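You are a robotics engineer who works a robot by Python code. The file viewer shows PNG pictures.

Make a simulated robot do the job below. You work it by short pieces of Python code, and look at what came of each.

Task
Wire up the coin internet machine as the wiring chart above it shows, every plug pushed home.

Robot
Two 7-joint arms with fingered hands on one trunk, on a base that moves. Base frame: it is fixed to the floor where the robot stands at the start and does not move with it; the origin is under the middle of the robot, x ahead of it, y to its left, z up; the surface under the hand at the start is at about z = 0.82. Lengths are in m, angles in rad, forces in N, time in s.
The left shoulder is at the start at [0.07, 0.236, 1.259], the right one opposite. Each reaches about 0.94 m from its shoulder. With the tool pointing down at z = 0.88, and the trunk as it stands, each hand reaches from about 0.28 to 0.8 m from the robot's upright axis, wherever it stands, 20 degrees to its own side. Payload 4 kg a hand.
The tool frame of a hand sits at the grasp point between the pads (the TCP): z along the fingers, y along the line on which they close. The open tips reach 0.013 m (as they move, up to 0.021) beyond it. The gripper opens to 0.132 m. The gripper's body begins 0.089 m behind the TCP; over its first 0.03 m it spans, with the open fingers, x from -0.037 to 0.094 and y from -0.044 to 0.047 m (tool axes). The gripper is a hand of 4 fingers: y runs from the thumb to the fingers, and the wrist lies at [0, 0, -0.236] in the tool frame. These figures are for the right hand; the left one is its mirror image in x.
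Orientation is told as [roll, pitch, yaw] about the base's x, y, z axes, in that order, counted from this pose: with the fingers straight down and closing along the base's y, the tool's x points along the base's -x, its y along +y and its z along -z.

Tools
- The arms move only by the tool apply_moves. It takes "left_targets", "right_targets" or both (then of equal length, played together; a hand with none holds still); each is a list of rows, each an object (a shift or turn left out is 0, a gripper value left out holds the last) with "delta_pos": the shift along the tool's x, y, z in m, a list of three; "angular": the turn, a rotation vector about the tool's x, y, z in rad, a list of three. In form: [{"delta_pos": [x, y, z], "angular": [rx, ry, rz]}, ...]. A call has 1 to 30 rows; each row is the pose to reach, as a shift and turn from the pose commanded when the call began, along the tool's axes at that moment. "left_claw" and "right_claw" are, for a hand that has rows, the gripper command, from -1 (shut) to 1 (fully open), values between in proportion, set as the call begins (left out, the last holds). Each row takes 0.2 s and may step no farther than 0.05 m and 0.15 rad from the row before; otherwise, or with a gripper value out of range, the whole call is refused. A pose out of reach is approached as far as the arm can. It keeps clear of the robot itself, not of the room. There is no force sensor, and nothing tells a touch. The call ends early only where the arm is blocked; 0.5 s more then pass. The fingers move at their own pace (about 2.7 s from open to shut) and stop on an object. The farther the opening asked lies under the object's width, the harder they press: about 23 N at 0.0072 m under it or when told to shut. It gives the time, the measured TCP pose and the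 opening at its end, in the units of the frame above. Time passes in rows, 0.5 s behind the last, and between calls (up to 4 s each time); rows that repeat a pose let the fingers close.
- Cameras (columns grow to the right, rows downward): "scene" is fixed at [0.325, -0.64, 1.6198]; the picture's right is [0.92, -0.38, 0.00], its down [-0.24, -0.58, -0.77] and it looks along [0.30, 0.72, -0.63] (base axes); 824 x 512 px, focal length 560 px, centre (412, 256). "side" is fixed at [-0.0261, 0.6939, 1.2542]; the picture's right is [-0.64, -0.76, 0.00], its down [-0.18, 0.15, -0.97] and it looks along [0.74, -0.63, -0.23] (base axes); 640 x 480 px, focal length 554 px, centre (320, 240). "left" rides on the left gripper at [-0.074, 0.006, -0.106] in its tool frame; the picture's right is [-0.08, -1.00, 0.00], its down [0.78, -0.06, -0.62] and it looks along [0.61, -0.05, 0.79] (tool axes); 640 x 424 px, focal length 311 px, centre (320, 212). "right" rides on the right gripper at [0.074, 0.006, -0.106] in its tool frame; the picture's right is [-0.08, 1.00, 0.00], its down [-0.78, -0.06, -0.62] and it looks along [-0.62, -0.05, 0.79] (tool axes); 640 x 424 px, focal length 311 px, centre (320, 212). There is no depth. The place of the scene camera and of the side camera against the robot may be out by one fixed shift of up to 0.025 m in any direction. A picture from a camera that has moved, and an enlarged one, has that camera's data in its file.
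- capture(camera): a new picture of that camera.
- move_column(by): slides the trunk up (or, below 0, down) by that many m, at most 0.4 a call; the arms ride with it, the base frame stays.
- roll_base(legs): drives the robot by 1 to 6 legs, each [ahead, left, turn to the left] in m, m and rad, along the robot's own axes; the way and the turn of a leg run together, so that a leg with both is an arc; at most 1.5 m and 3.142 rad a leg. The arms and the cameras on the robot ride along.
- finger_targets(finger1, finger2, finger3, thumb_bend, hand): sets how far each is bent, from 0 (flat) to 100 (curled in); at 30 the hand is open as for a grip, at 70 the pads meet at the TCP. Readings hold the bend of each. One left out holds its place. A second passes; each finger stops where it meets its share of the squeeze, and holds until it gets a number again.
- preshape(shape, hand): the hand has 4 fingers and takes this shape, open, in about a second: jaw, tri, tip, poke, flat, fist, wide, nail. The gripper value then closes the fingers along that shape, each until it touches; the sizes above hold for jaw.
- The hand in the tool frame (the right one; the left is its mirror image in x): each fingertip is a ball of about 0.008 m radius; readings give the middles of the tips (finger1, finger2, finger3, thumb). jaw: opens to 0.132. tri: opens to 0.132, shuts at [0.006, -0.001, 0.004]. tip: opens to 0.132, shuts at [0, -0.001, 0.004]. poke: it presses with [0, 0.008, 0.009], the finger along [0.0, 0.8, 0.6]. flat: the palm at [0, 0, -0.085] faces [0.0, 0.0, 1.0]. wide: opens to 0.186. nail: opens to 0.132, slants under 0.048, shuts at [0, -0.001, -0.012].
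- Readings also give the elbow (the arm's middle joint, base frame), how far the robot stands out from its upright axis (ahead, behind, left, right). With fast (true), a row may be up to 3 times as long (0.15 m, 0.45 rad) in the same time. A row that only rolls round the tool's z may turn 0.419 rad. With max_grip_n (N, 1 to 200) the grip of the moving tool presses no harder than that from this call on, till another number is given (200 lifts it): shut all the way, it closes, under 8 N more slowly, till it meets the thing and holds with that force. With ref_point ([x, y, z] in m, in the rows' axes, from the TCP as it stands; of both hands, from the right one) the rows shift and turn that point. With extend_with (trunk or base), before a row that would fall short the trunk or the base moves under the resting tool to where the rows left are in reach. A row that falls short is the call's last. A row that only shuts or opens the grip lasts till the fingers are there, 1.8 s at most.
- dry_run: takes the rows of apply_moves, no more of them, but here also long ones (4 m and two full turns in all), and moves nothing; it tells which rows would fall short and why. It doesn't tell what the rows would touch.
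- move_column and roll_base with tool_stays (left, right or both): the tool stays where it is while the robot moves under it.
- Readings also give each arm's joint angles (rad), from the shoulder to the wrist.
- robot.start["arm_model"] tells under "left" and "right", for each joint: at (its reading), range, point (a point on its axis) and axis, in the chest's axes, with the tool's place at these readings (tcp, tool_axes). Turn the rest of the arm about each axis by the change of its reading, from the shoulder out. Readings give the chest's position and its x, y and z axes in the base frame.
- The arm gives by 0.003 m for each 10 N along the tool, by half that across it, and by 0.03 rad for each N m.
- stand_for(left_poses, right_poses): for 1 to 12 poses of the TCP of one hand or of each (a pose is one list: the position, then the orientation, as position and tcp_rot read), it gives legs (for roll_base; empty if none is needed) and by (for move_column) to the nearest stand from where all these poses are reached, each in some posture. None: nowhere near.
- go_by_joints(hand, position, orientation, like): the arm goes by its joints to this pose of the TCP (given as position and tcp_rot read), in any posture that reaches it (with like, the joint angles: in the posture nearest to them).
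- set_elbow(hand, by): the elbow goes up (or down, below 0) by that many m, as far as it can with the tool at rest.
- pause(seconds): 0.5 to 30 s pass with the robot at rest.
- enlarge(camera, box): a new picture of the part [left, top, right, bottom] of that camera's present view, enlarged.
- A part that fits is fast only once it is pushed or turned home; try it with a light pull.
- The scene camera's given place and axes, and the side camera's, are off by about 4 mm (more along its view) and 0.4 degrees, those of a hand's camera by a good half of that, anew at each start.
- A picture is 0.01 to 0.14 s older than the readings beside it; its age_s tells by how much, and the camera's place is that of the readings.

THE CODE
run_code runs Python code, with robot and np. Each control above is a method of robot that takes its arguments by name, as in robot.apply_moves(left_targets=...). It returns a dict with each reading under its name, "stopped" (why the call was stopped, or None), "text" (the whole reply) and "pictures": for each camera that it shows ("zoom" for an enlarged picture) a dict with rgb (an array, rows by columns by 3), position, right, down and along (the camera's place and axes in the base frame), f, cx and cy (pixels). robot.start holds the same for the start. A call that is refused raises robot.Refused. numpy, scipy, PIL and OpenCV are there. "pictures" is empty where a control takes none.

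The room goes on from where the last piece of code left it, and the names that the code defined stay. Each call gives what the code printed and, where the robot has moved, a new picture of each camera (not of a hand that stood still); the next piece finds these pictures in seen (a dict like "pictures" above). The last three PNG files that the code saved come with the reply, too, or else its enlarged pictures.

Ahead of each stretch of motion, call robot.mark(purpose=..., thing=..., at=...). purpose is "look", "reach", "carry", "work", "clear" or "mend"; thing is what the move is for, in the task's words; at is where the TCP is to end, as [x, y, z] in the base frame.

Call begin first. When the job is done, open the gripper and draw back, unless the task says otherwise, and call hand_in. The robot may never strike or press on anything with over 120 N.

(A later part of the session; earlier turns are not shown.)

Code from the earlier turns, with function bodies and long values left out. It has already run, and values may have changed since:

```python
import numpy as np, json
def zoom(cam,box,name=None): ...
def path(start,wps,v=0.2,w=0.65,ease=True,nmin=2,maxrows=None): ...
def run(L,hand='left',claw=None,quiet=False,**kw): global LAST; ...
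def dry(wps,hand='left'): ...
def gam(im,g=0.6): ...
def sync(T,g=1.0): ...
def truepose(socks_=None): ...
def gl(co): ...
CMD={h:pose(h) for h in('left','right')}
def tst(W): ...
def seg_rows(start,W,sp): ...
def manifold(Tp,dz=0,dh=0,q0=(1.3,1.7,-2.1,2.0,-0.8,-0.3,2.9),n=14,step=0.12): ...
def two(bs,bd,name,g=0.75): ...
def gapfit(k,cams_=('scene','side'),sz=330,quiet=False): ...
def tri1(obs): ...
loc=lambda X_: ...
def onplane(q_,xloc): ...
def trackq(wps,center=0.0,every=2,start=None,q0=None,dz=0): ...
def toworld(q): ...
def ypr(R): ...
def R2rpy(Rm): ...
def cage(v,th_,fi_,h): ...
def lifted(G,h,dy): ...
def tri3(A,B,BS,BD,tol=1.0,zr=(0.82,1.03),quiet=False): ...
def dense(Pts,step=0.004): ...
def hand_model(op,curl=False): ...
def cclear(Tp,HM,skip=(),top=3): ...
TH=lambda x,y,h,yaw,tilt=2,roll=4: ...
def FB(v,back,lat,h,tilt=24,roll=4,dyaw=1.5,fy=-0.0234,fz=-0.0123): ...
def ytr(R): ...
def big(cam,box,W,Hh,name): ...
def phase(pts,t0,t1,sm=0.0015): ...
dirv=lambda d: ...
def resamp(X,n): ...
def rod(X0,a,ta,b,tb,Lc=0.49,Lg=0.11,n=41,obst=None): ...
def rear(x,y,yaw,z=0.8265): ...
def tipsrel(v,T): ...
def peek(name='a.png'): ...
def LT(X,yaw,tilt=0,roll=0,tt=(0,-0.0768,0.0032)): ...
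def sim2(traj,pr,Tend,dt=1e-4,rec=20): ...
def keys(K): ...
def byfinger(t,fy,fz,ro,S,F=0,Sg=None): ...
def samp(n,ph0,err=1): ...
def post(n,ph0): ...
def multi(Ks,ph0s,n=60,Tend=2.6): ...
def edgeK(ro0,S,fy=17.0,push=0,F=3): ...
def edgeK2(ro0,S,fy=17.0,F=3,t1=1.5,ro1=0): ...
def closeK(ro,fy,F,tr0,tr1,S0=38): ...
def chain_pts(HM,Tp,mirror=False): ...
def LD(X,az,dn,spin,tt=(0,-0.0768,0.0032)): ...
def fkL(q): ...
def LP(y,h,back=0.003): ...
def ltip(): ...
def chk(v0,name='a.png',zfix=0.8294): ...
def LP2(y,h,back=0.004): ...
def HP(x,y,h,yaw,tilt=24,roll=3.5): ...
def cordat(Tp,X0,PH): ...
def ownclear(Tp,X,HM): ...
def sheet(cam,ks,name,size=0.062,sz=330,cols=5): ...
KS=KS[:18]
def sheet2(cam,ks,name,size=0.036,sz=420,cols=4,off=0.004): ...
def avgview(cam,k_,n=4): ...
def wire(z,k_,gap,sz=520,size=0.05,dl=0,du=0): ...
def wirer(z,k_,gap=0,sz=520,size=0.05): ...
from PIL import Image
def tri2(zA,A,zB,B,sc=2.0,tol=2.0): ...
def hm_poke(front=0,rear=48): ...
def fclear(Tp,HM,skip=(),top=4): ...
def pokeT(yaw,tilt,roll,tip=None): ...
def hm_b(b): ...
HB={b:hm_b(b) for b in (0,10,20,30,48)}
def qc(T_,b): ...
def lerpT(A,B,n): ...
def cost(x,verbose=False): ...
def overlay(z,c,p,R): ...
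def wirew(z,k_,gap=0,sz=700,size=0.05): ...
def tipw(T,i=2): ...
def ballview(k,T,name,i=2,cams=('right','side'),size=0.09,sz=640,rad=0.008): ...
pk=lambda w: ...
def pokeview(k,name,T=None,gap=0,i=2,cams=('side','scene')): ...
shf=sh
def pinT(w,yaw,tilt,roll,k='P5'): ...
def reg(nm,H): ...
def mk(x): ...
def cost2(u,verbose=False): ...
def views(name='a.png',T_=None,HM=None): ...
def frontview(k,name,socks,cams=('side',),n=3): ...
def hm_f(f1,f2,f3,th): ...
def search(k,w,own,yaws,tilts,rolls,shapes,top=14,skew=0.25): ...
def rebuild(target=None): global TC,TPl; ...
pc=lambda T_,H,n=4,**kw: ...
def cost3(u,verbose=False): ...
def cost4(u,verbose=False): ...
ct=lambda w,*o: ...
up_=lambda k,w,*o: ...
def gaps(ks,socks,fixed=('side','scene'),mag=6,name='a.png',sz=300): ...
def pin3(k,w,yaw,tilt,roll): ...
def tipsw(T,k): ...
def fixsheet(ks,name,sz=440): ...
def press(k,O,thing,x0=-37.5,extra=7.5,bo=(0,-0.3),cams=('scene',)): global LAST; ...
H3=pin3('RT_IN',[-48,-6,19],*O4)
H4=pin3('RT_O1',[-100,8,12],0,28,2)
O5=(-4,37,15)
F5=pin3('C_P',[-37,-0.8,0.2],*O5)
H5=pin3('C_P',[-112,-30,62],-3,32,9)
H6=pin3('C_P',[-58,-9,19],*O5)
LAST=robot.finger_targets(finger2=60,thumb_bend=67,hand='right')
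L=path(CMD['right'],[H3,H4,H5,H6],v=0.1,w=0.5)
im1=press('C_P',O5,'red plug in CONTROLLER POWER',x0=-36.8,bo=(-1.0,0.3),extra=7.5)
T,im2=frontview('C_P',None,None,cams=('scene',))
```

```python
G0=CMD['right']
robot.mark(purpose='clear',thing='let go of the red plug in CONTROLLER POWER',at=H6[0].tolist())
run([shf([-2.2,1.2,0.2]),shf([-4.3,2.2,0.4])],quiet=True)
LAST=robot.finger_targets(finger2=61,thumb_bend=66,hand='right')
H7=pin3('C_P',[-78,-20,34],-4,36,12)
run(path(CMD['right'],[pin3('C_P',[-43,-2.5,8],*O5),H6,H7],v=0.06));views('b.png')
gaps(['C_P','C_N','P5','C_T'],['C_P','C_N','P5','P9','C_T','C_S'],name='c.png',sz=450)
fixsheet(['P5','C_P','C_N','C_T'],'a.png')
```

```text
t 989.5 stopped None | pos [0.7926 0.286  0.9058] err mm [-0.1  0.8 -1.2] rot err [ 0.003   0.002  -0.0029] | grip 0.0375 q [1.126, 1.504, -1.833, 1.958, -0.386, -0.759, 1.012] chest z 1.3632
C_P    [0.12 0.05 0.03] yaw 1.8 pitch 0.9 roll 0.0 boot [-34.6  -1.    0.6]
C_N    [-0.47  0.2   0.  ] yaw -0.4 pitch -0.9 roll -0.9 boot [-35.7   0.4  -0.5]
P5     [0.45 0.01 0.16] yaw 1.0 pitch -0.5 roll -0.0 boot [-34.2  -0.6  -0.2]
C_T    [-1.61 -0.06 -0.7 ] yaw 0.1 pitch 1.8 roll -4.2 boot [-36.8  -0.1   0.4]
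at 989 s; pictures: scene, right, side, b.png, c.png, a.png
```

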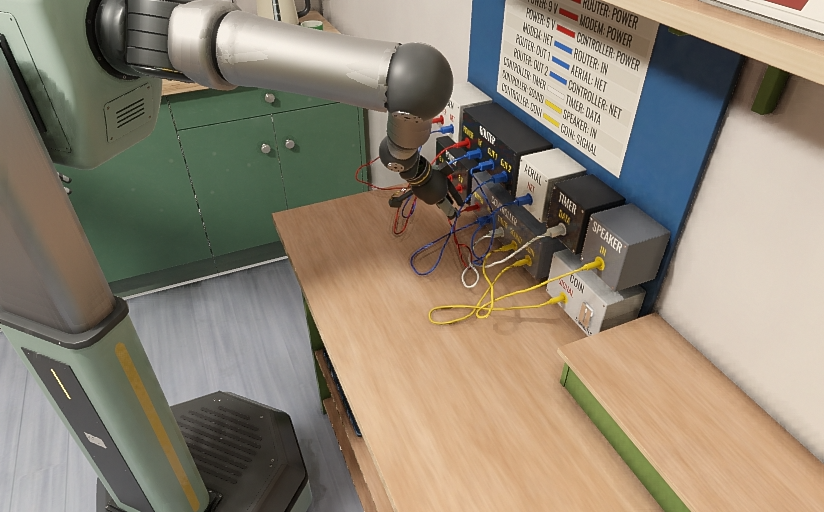

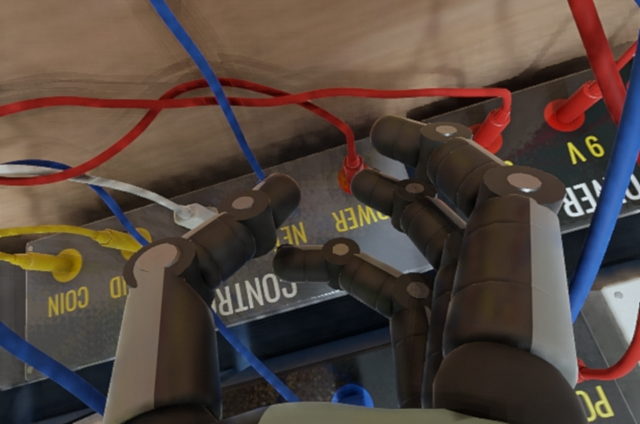

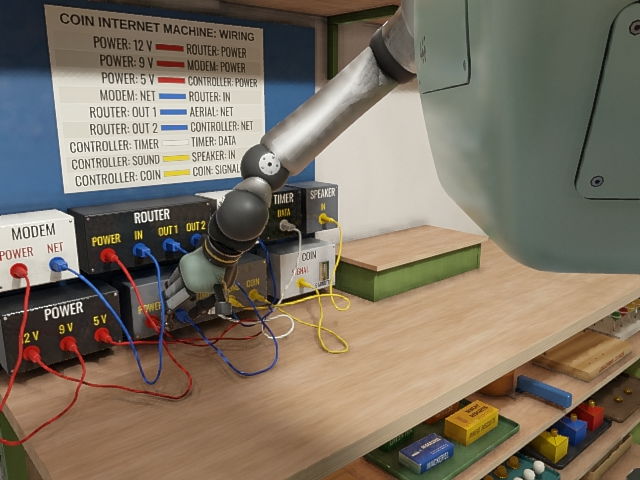

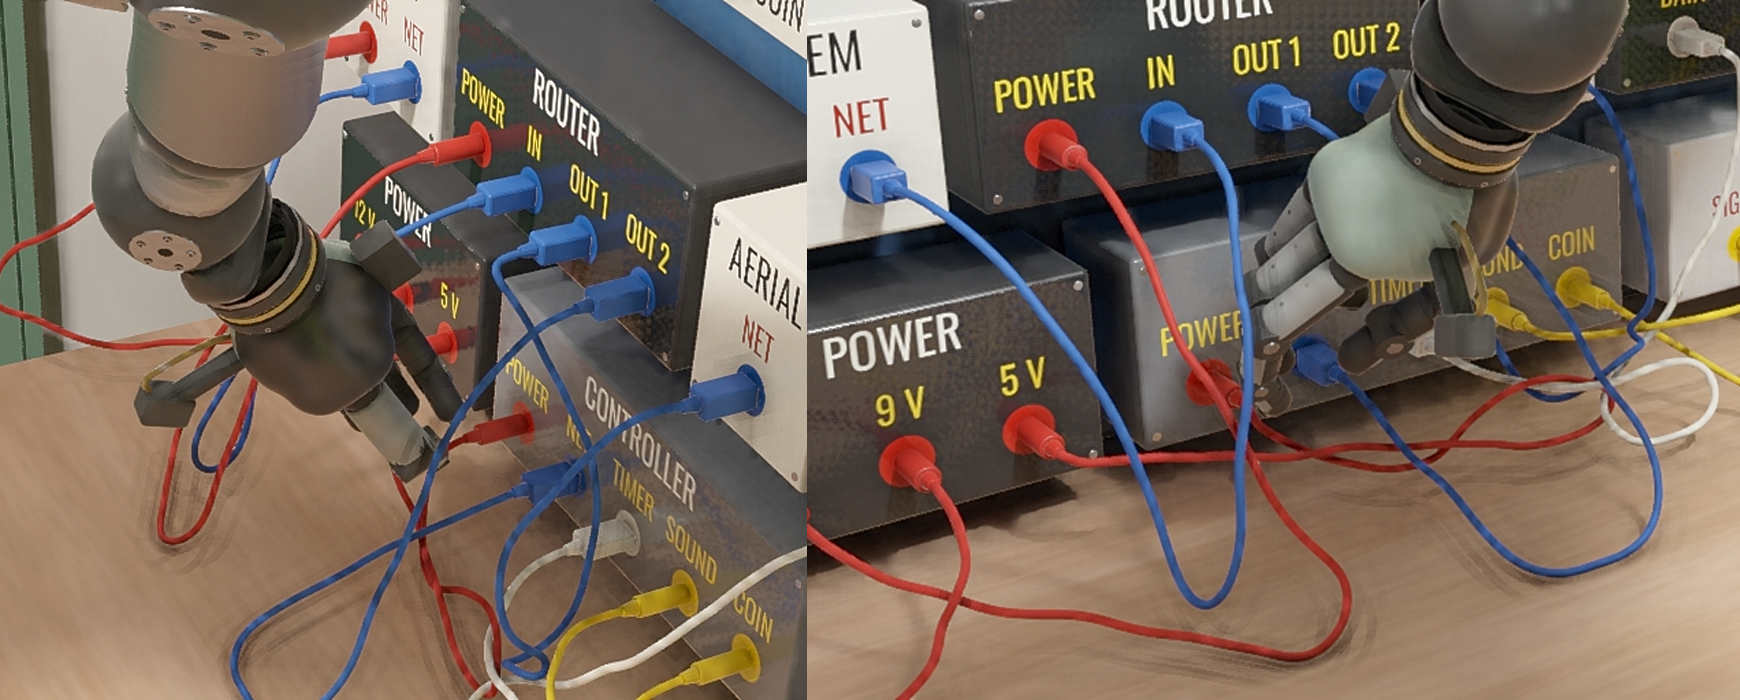

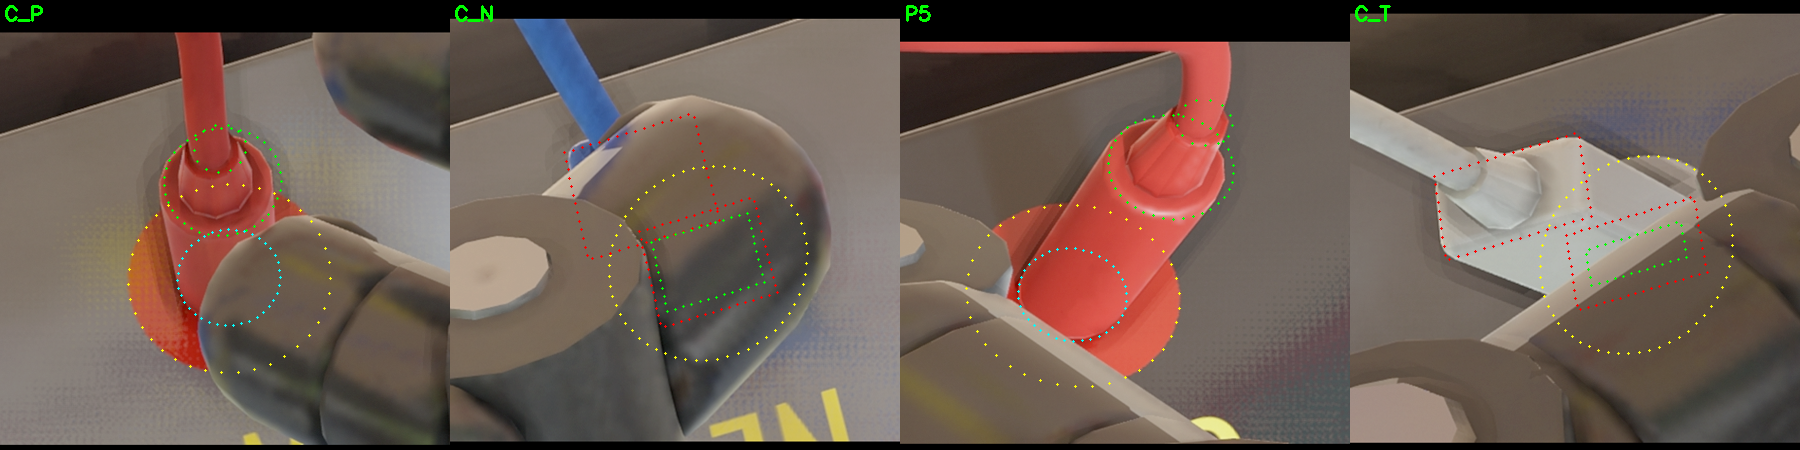

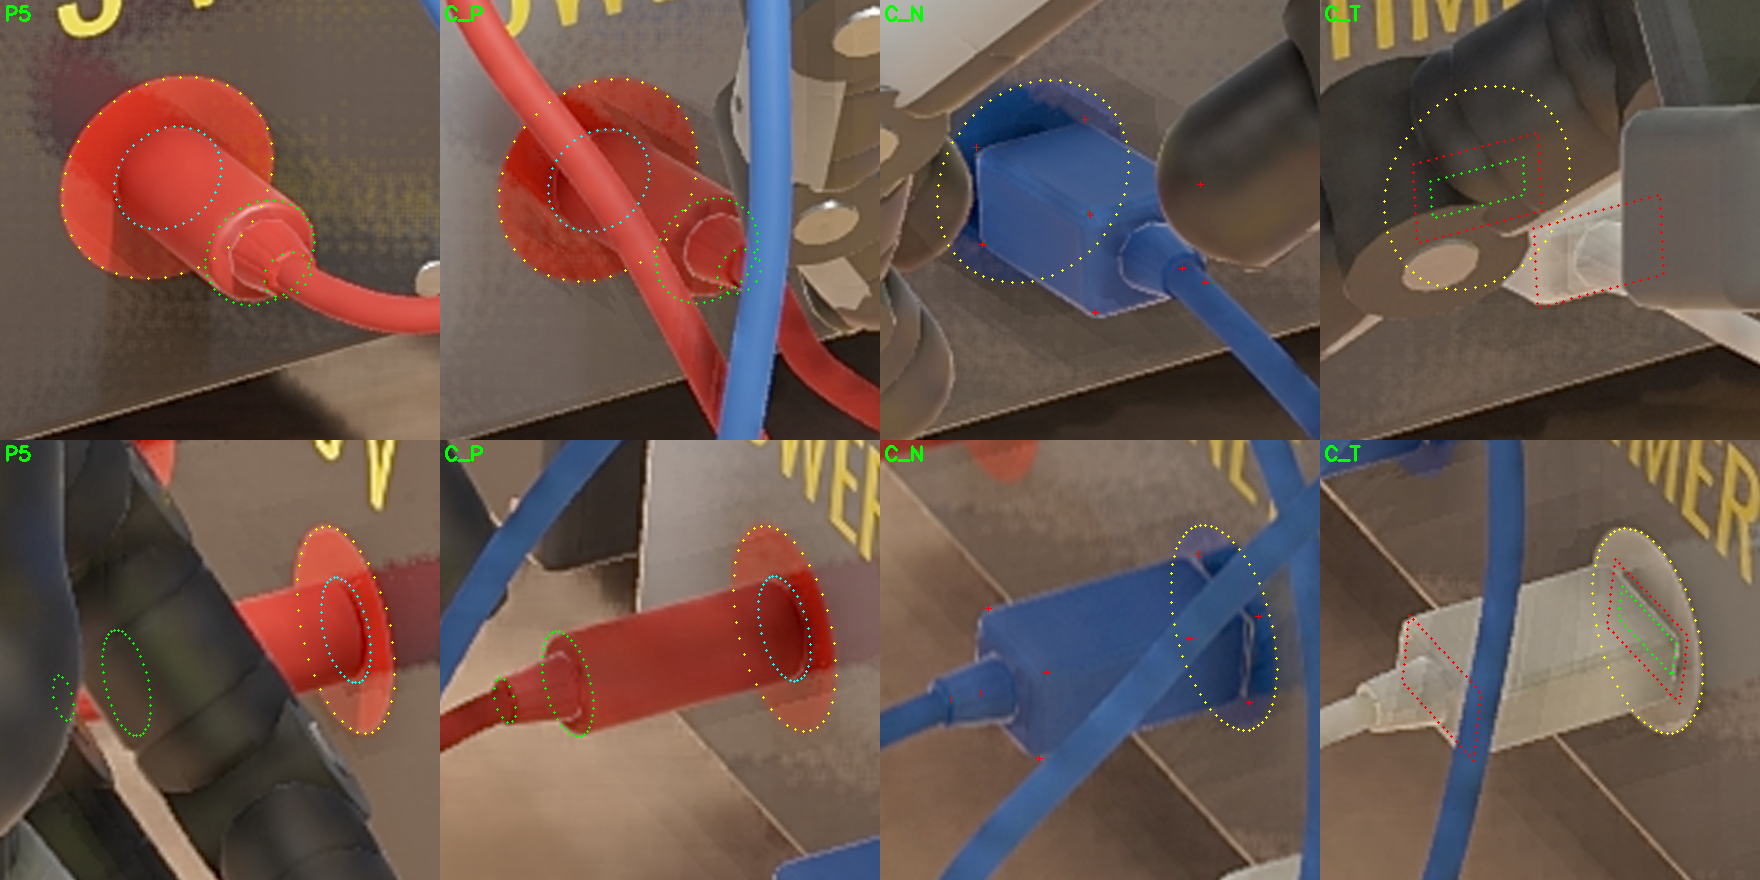

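```python
E1=HP(0.745,0.274,0.125,-3,32,7);E2=HP(0.67,0.255,0.19,-3,24,4);E3=HP(0.58,0.13,0.23,-3,12,0)
L=path(CMD['right'],[E1,E2,E3],v=0.14,w=0.5)
Hopen=hand_model(0.132)
for T_ in L: print(np.round(T_[0],3),round(qc(T_,'p')*1e3),pc(T_,Hopen,1))
trackq([E1,E2,E3]);print(dry(L)[:200])
```

```text
[0.785 0.284 0.912] 15 [(-9.7, 'front', 'B1')]
[0.769 0.28  0.922] 17 [(-6.4, 'f2', 'B1')]
[0.749 0.276 0.937] 24 [(-9.1, 'f2', 'B1')]
[0.729 0.272 0.954] 38 [(1.7, 'f2', 'B1')]
[0.709 0.268 0.973] 57 [(28.4, 'f2', 'B1')]
[0.69  0.263 0.989] 77 [(53.5, 'f2', 'B1')]
[0.672 0.256 1.001] 96 [(74.8, 'f2', 'B1')]
[0.656 0.245 1.01 ] 111 [(95.1, 'f2', 'B1')]
[0.64  0.23  1.019] 126 [(112.9, 'front', 'B1')]
[0.624 0.211 1.026] 142 [(130.8, 'front', 'B1')]
[0.61  0.188 1.033] 158 [(150.2, 'front', 'B1')]
[0.596 0.162 1.037] 171 [(171.1, 'front', 'B1')]
[0.587 0.142 1.038] 178 [(177.5, 'front', 'B3up')]
[0.583 0.131 1.039] 181 [(178.7, 'front', 'B3up')]
0 [0.782 0.283 0.914] [ 1.15  1.5  -1.81  1.98 -0.5  -0.77  1.06] 0.53 0.194
2 [0.728 0.272 0.955] [ 1.24  1.55 -1.73  2.17 -0.93 -0.76  1.32] 0.35 0.193
4 [0.672 0.256 1.001] [ 1.34  1.62 -1.63  2.36 -1.28 -0.61  1.56] 0.15 0.198
6 [0.625 0.211 1.026] [ 1.39  1.78 -1.57  2.5  -1.39 -0.44  1.56] 0.01 0.212
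8 [0.589 0.146 1.038] [ 1.41  2.05 -1.56  2.51 -1.39 -0.29  1.35] -0.41 0.21
9 [0.583 0.131 1.039] [ 1.41  2.11 -1.56  2.51 -1.38 -0.26  1.29] -0.39 0.213
right hand would fall short: row 11, 12, 13, 14 (row 11: joint 4, 5 at its end (1 is at the shoulder); short by 0.026 m and 0.035 rad; the last pose is in reach with the trunk moved by 0.05 m; with ex
at 989 s; pictures: scene, side
```

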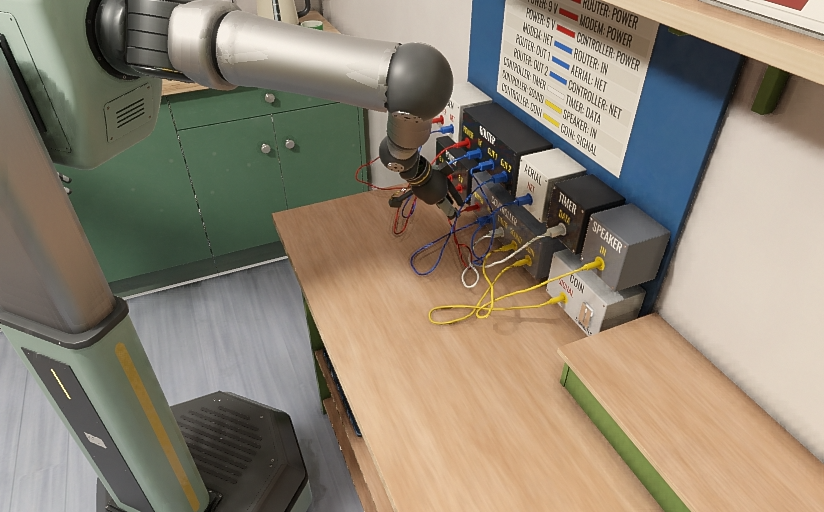

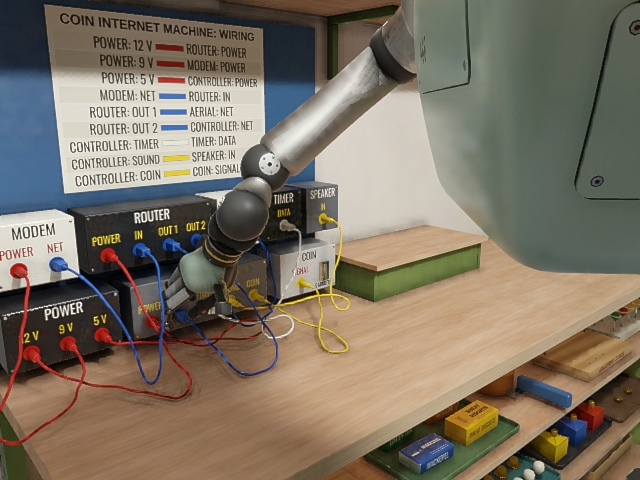

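```python
E2=HP(0.675,0.25,0.175,-3,22,5);E3=HP(0.585,-0.02,0.19,-8,0,-6)
L1=path(CMD['right'],[E1,E2,E3],v=0.14,w=0.5)
trackq([E1,E2,E3]);txt=dry(L1);print(txt[:300])
cl=[round(qc(T_,'p')*1e3) for T_ in L1];co=[pc(T_,Hopen,1)[0][0] for T_ in L1];print(cl,co)
if txt.startswith('every row is in reach') and min(cl)>8:
    i0=next(i for i,a in enumerate(co) if a>45 and min(co[i:])>45)
    robot.mark(purpose='clear',thing='draw the hand back from the wired machine',at=E3[0].tolist())
    run(L1[:i0+1]);run(L1[i0+1:],claw=1);print(LAST['right_shape'],LAST['right_bend'],LAST['right_grip_width'])
```

```text
0 [0.783 0.283 0.914] [ 1.15  1.5  -1.81  1.98 -0.49 -0.77  1.06] 0.53 0.194
2 [0.732 0.272 0.95 ] [ 1.24  1.55 -1.73  2.15 -0.89 -0.75  1.29] 0.36 0.193
4 [0.678 0.251 0.985] [ 1.31  1.65 -1.66  2.31 -1.16 -0.58  1.44] 0.21 0.202
6 [0.644 0.213 0.991] [ 1.32  1.75 -1.64  2.37 -1.25 -0.47  1.46] 0.14 0.21
8 [0.614 0.155 0.995] [ 1.32  1.91 -1.64  2.4  -1.27 -0.35  1.35] 0.11 0.211
10 [0.593 0.079 0.997] [ 1.3   2.11 -1.65  2.35 -1.26 -0.23  1.13] 0.17 0.208
12 [ 0.585 -0.002  0.998] [ 1.28  2.24 -1.67  2.2  -1.26 -0.12  0.89] 0.2 0.199
13 [ 0.585 -0.02   0.998] [ 1.27  2.25 -1.68  2.16 -1.26 -0.1   0.83] 0.2 0.196
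every row is in reach
right fingertips at the last pose, as now bent (base frame): [[0.565, 0.014, 0.99], [0.587, 0.003, 0.99], [0.605, -0.033, 1.014], [0.582, -0.035, 0.997]]
[14, 16, 25, 42, 64, 79, 88, 97, 107, 116, 126, 135, 141, 151, 161, 161, 162, 162] [-9.8, -7.1, -9.8, 6.2, 35.1, 57.7, 70.0, 79.6, 91.7, 106.4, 124.0, 130.3, 128.9, 130.7, 136.9, 137.2, 140.7, 143.8]
t 991.1 stopped None | pos [0.6801 0.2544 0.9826] err mm [-2.6 -0.1 -0.8] rot err [-0.001  -0.001   0.0005] | grip 0.0375 q [1.262, 1.67, -1.628, 2.314, -1.126, -0.604, 1.422] chest z 1.3626
t 993.9 stopped None | pos [ 0.5819 -0.0206  0.9969] err mm [-3.2 -1.  -1.4] rot err [ 0.0041  0.0025 -0.0004] | grip 0.132 q [1.194, 2.274, -1.667, 2.159, -1.192, -0.075, 0.815] chest z 1.3634
nail [4.0, 30.0, 2.0, 28.0] 0.132
at 994 s; pictures: scene, right, side
```

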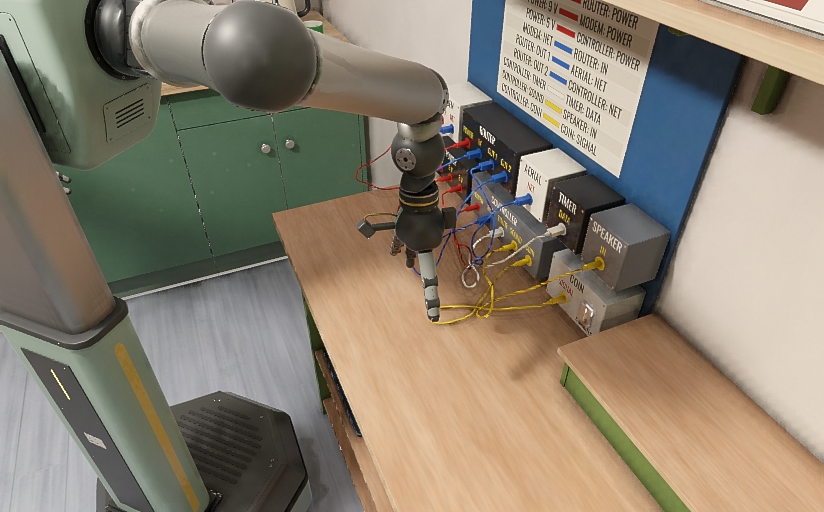

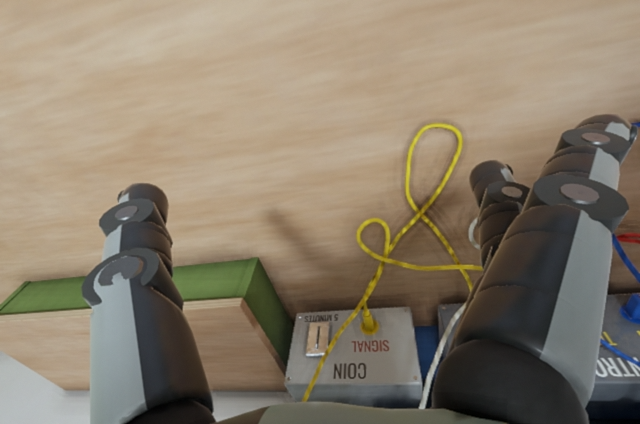

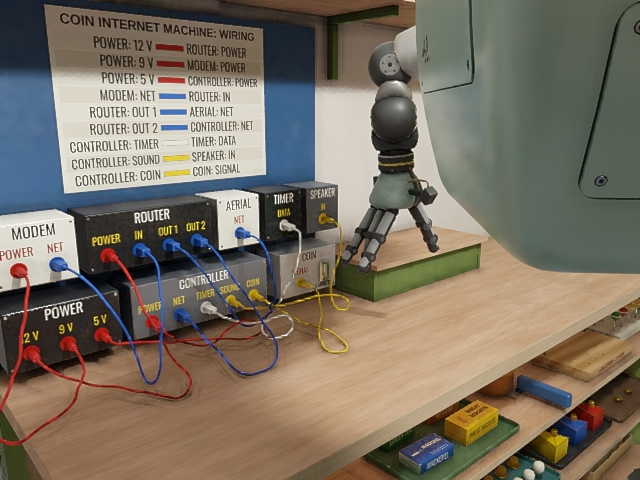

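```python
sheet('side',KS,'a.png',size=0.055,sz=300,cols=6);sheet('scene',KS,'b.png',size=0.055,sz=300,cols=6)
z=zoom('side',[0,150,380,450]);Image.fromarray(gam(z['rgb'],0.8)).resize((1600,1200),Image.LANCZOS).save('c.png')
```

```text
at 994 s; pictures: a.png, b.png, c.png
```

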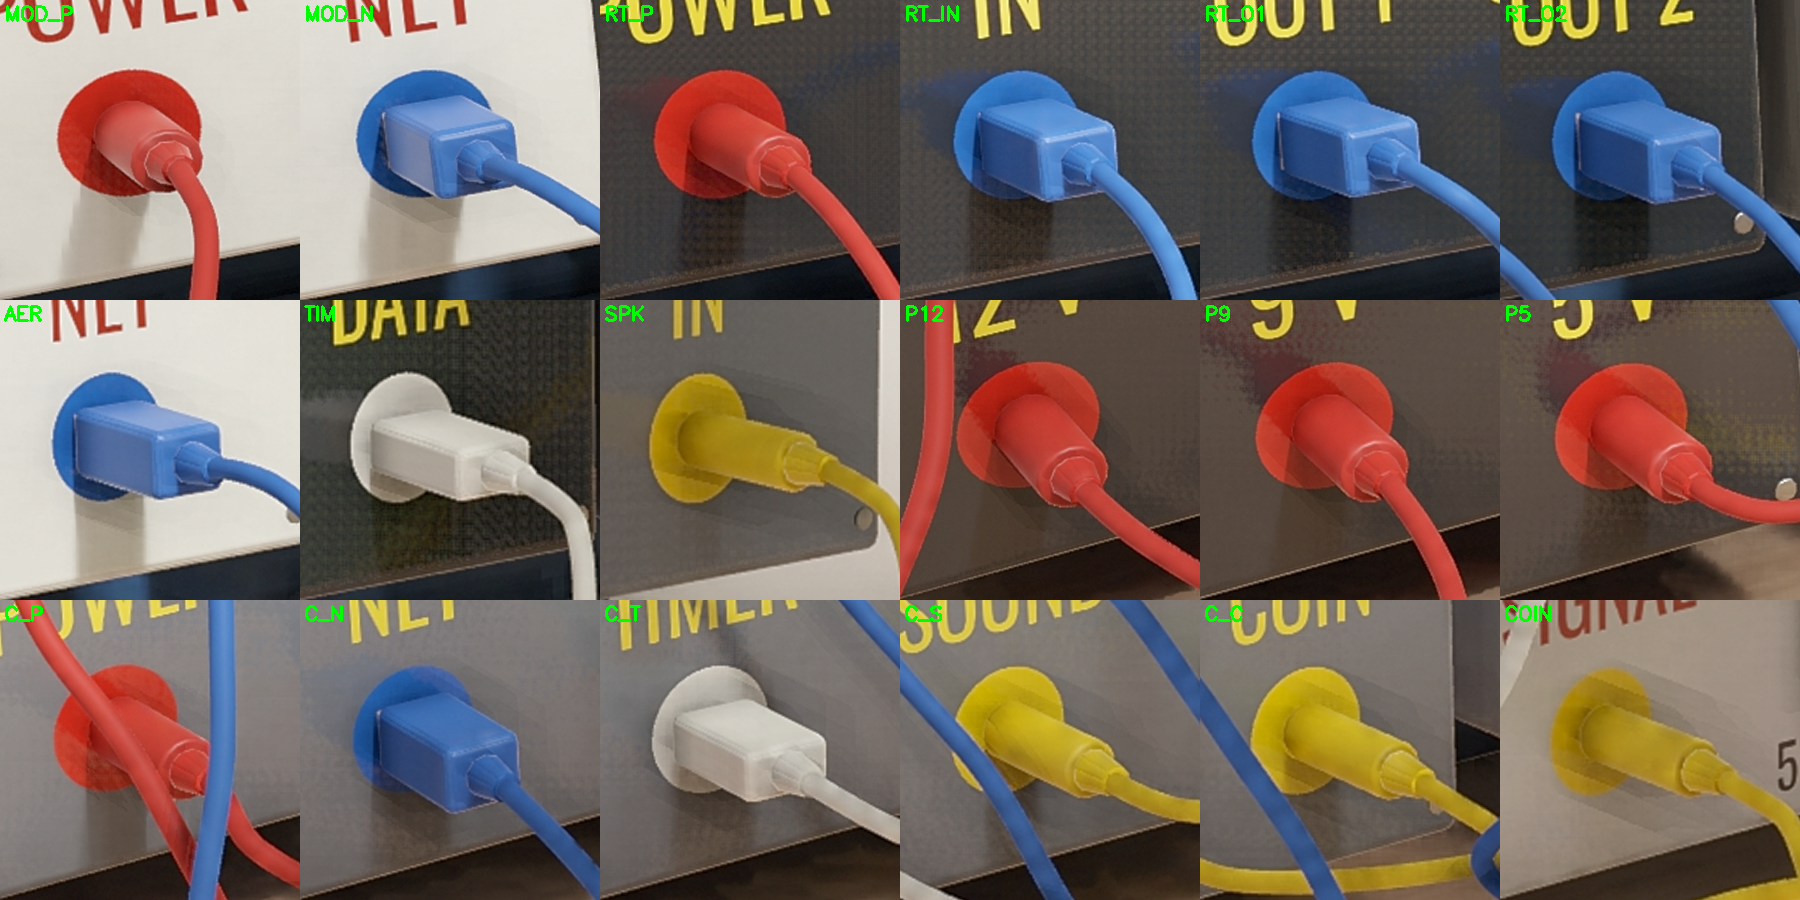

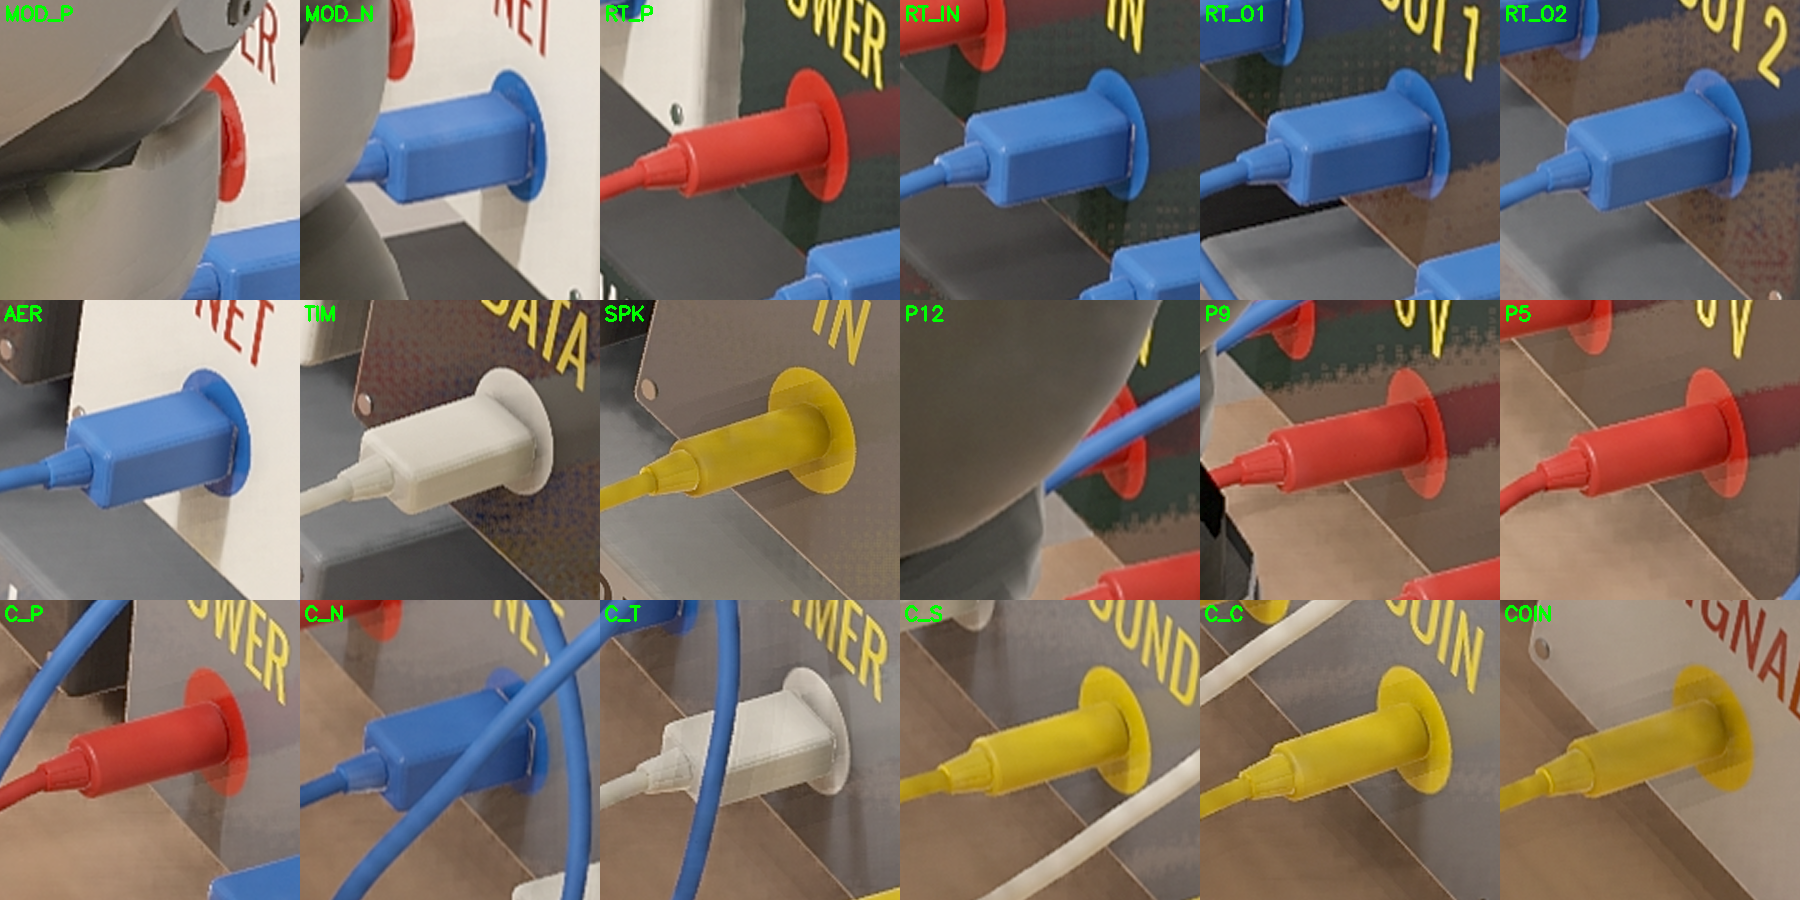

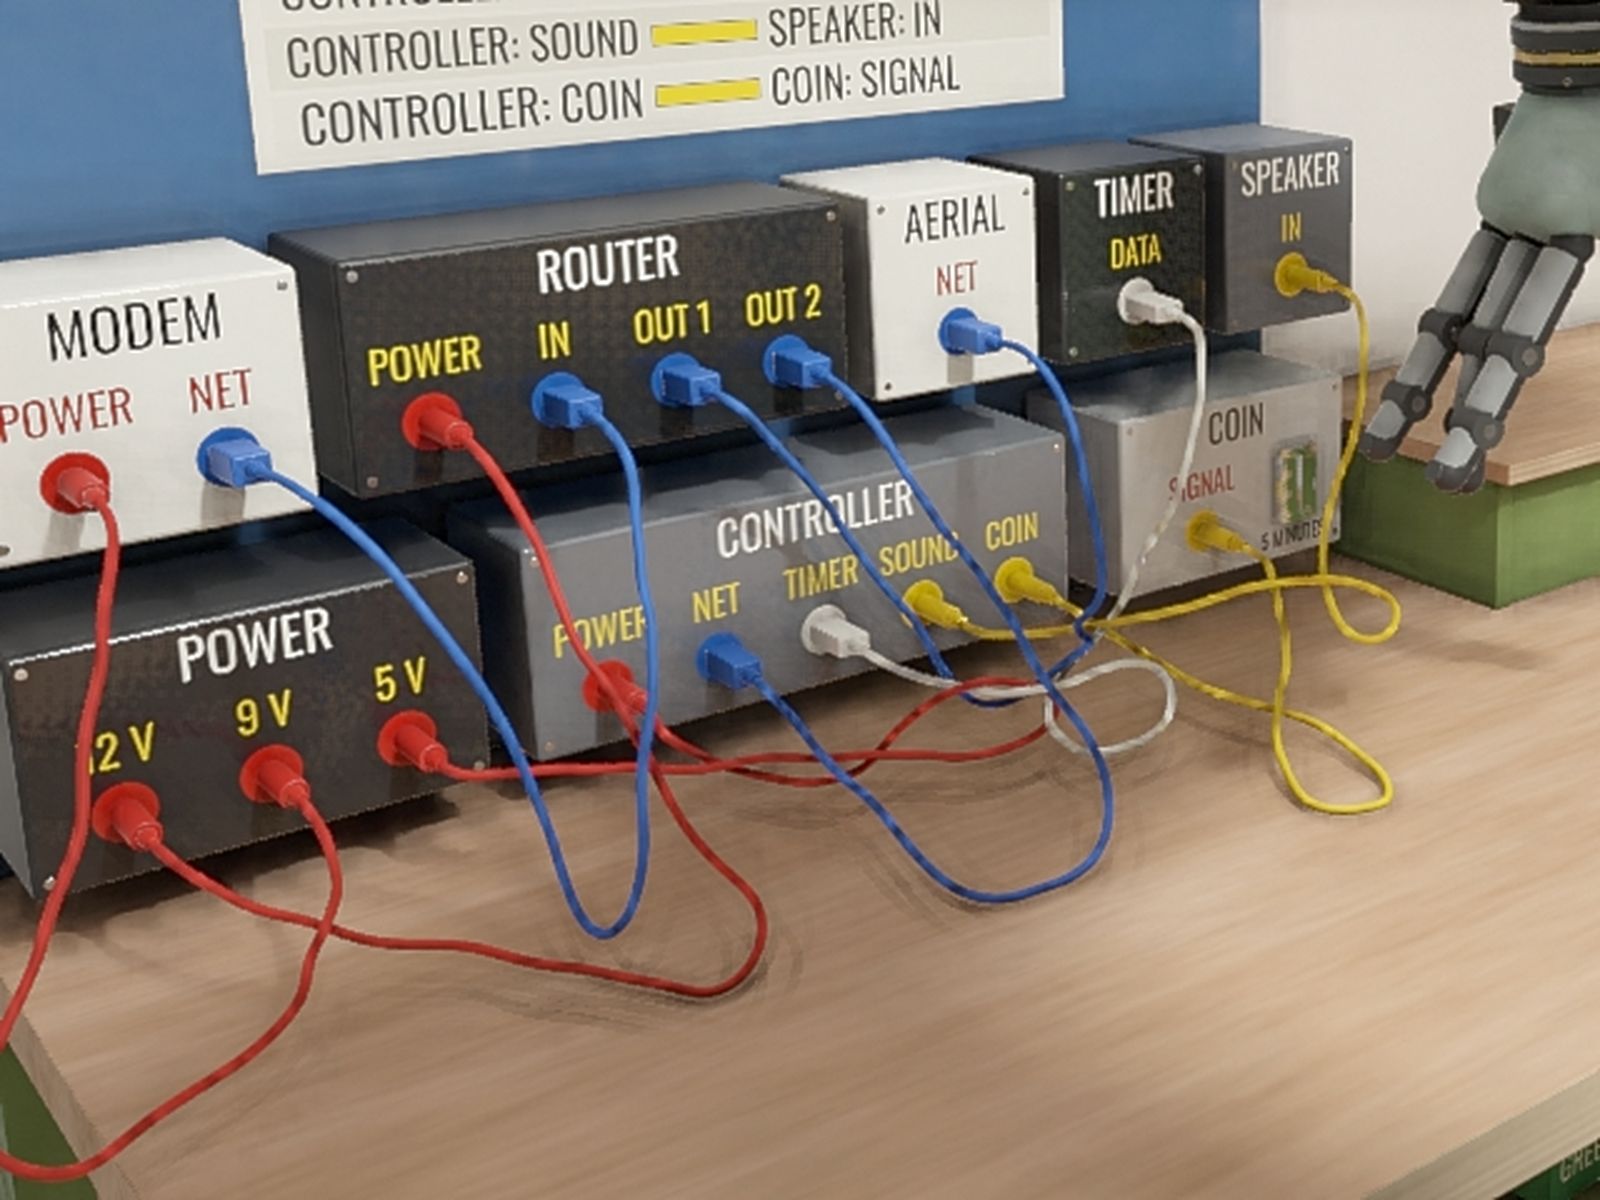

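Request:
hand_in()

```text
Handed in.
```

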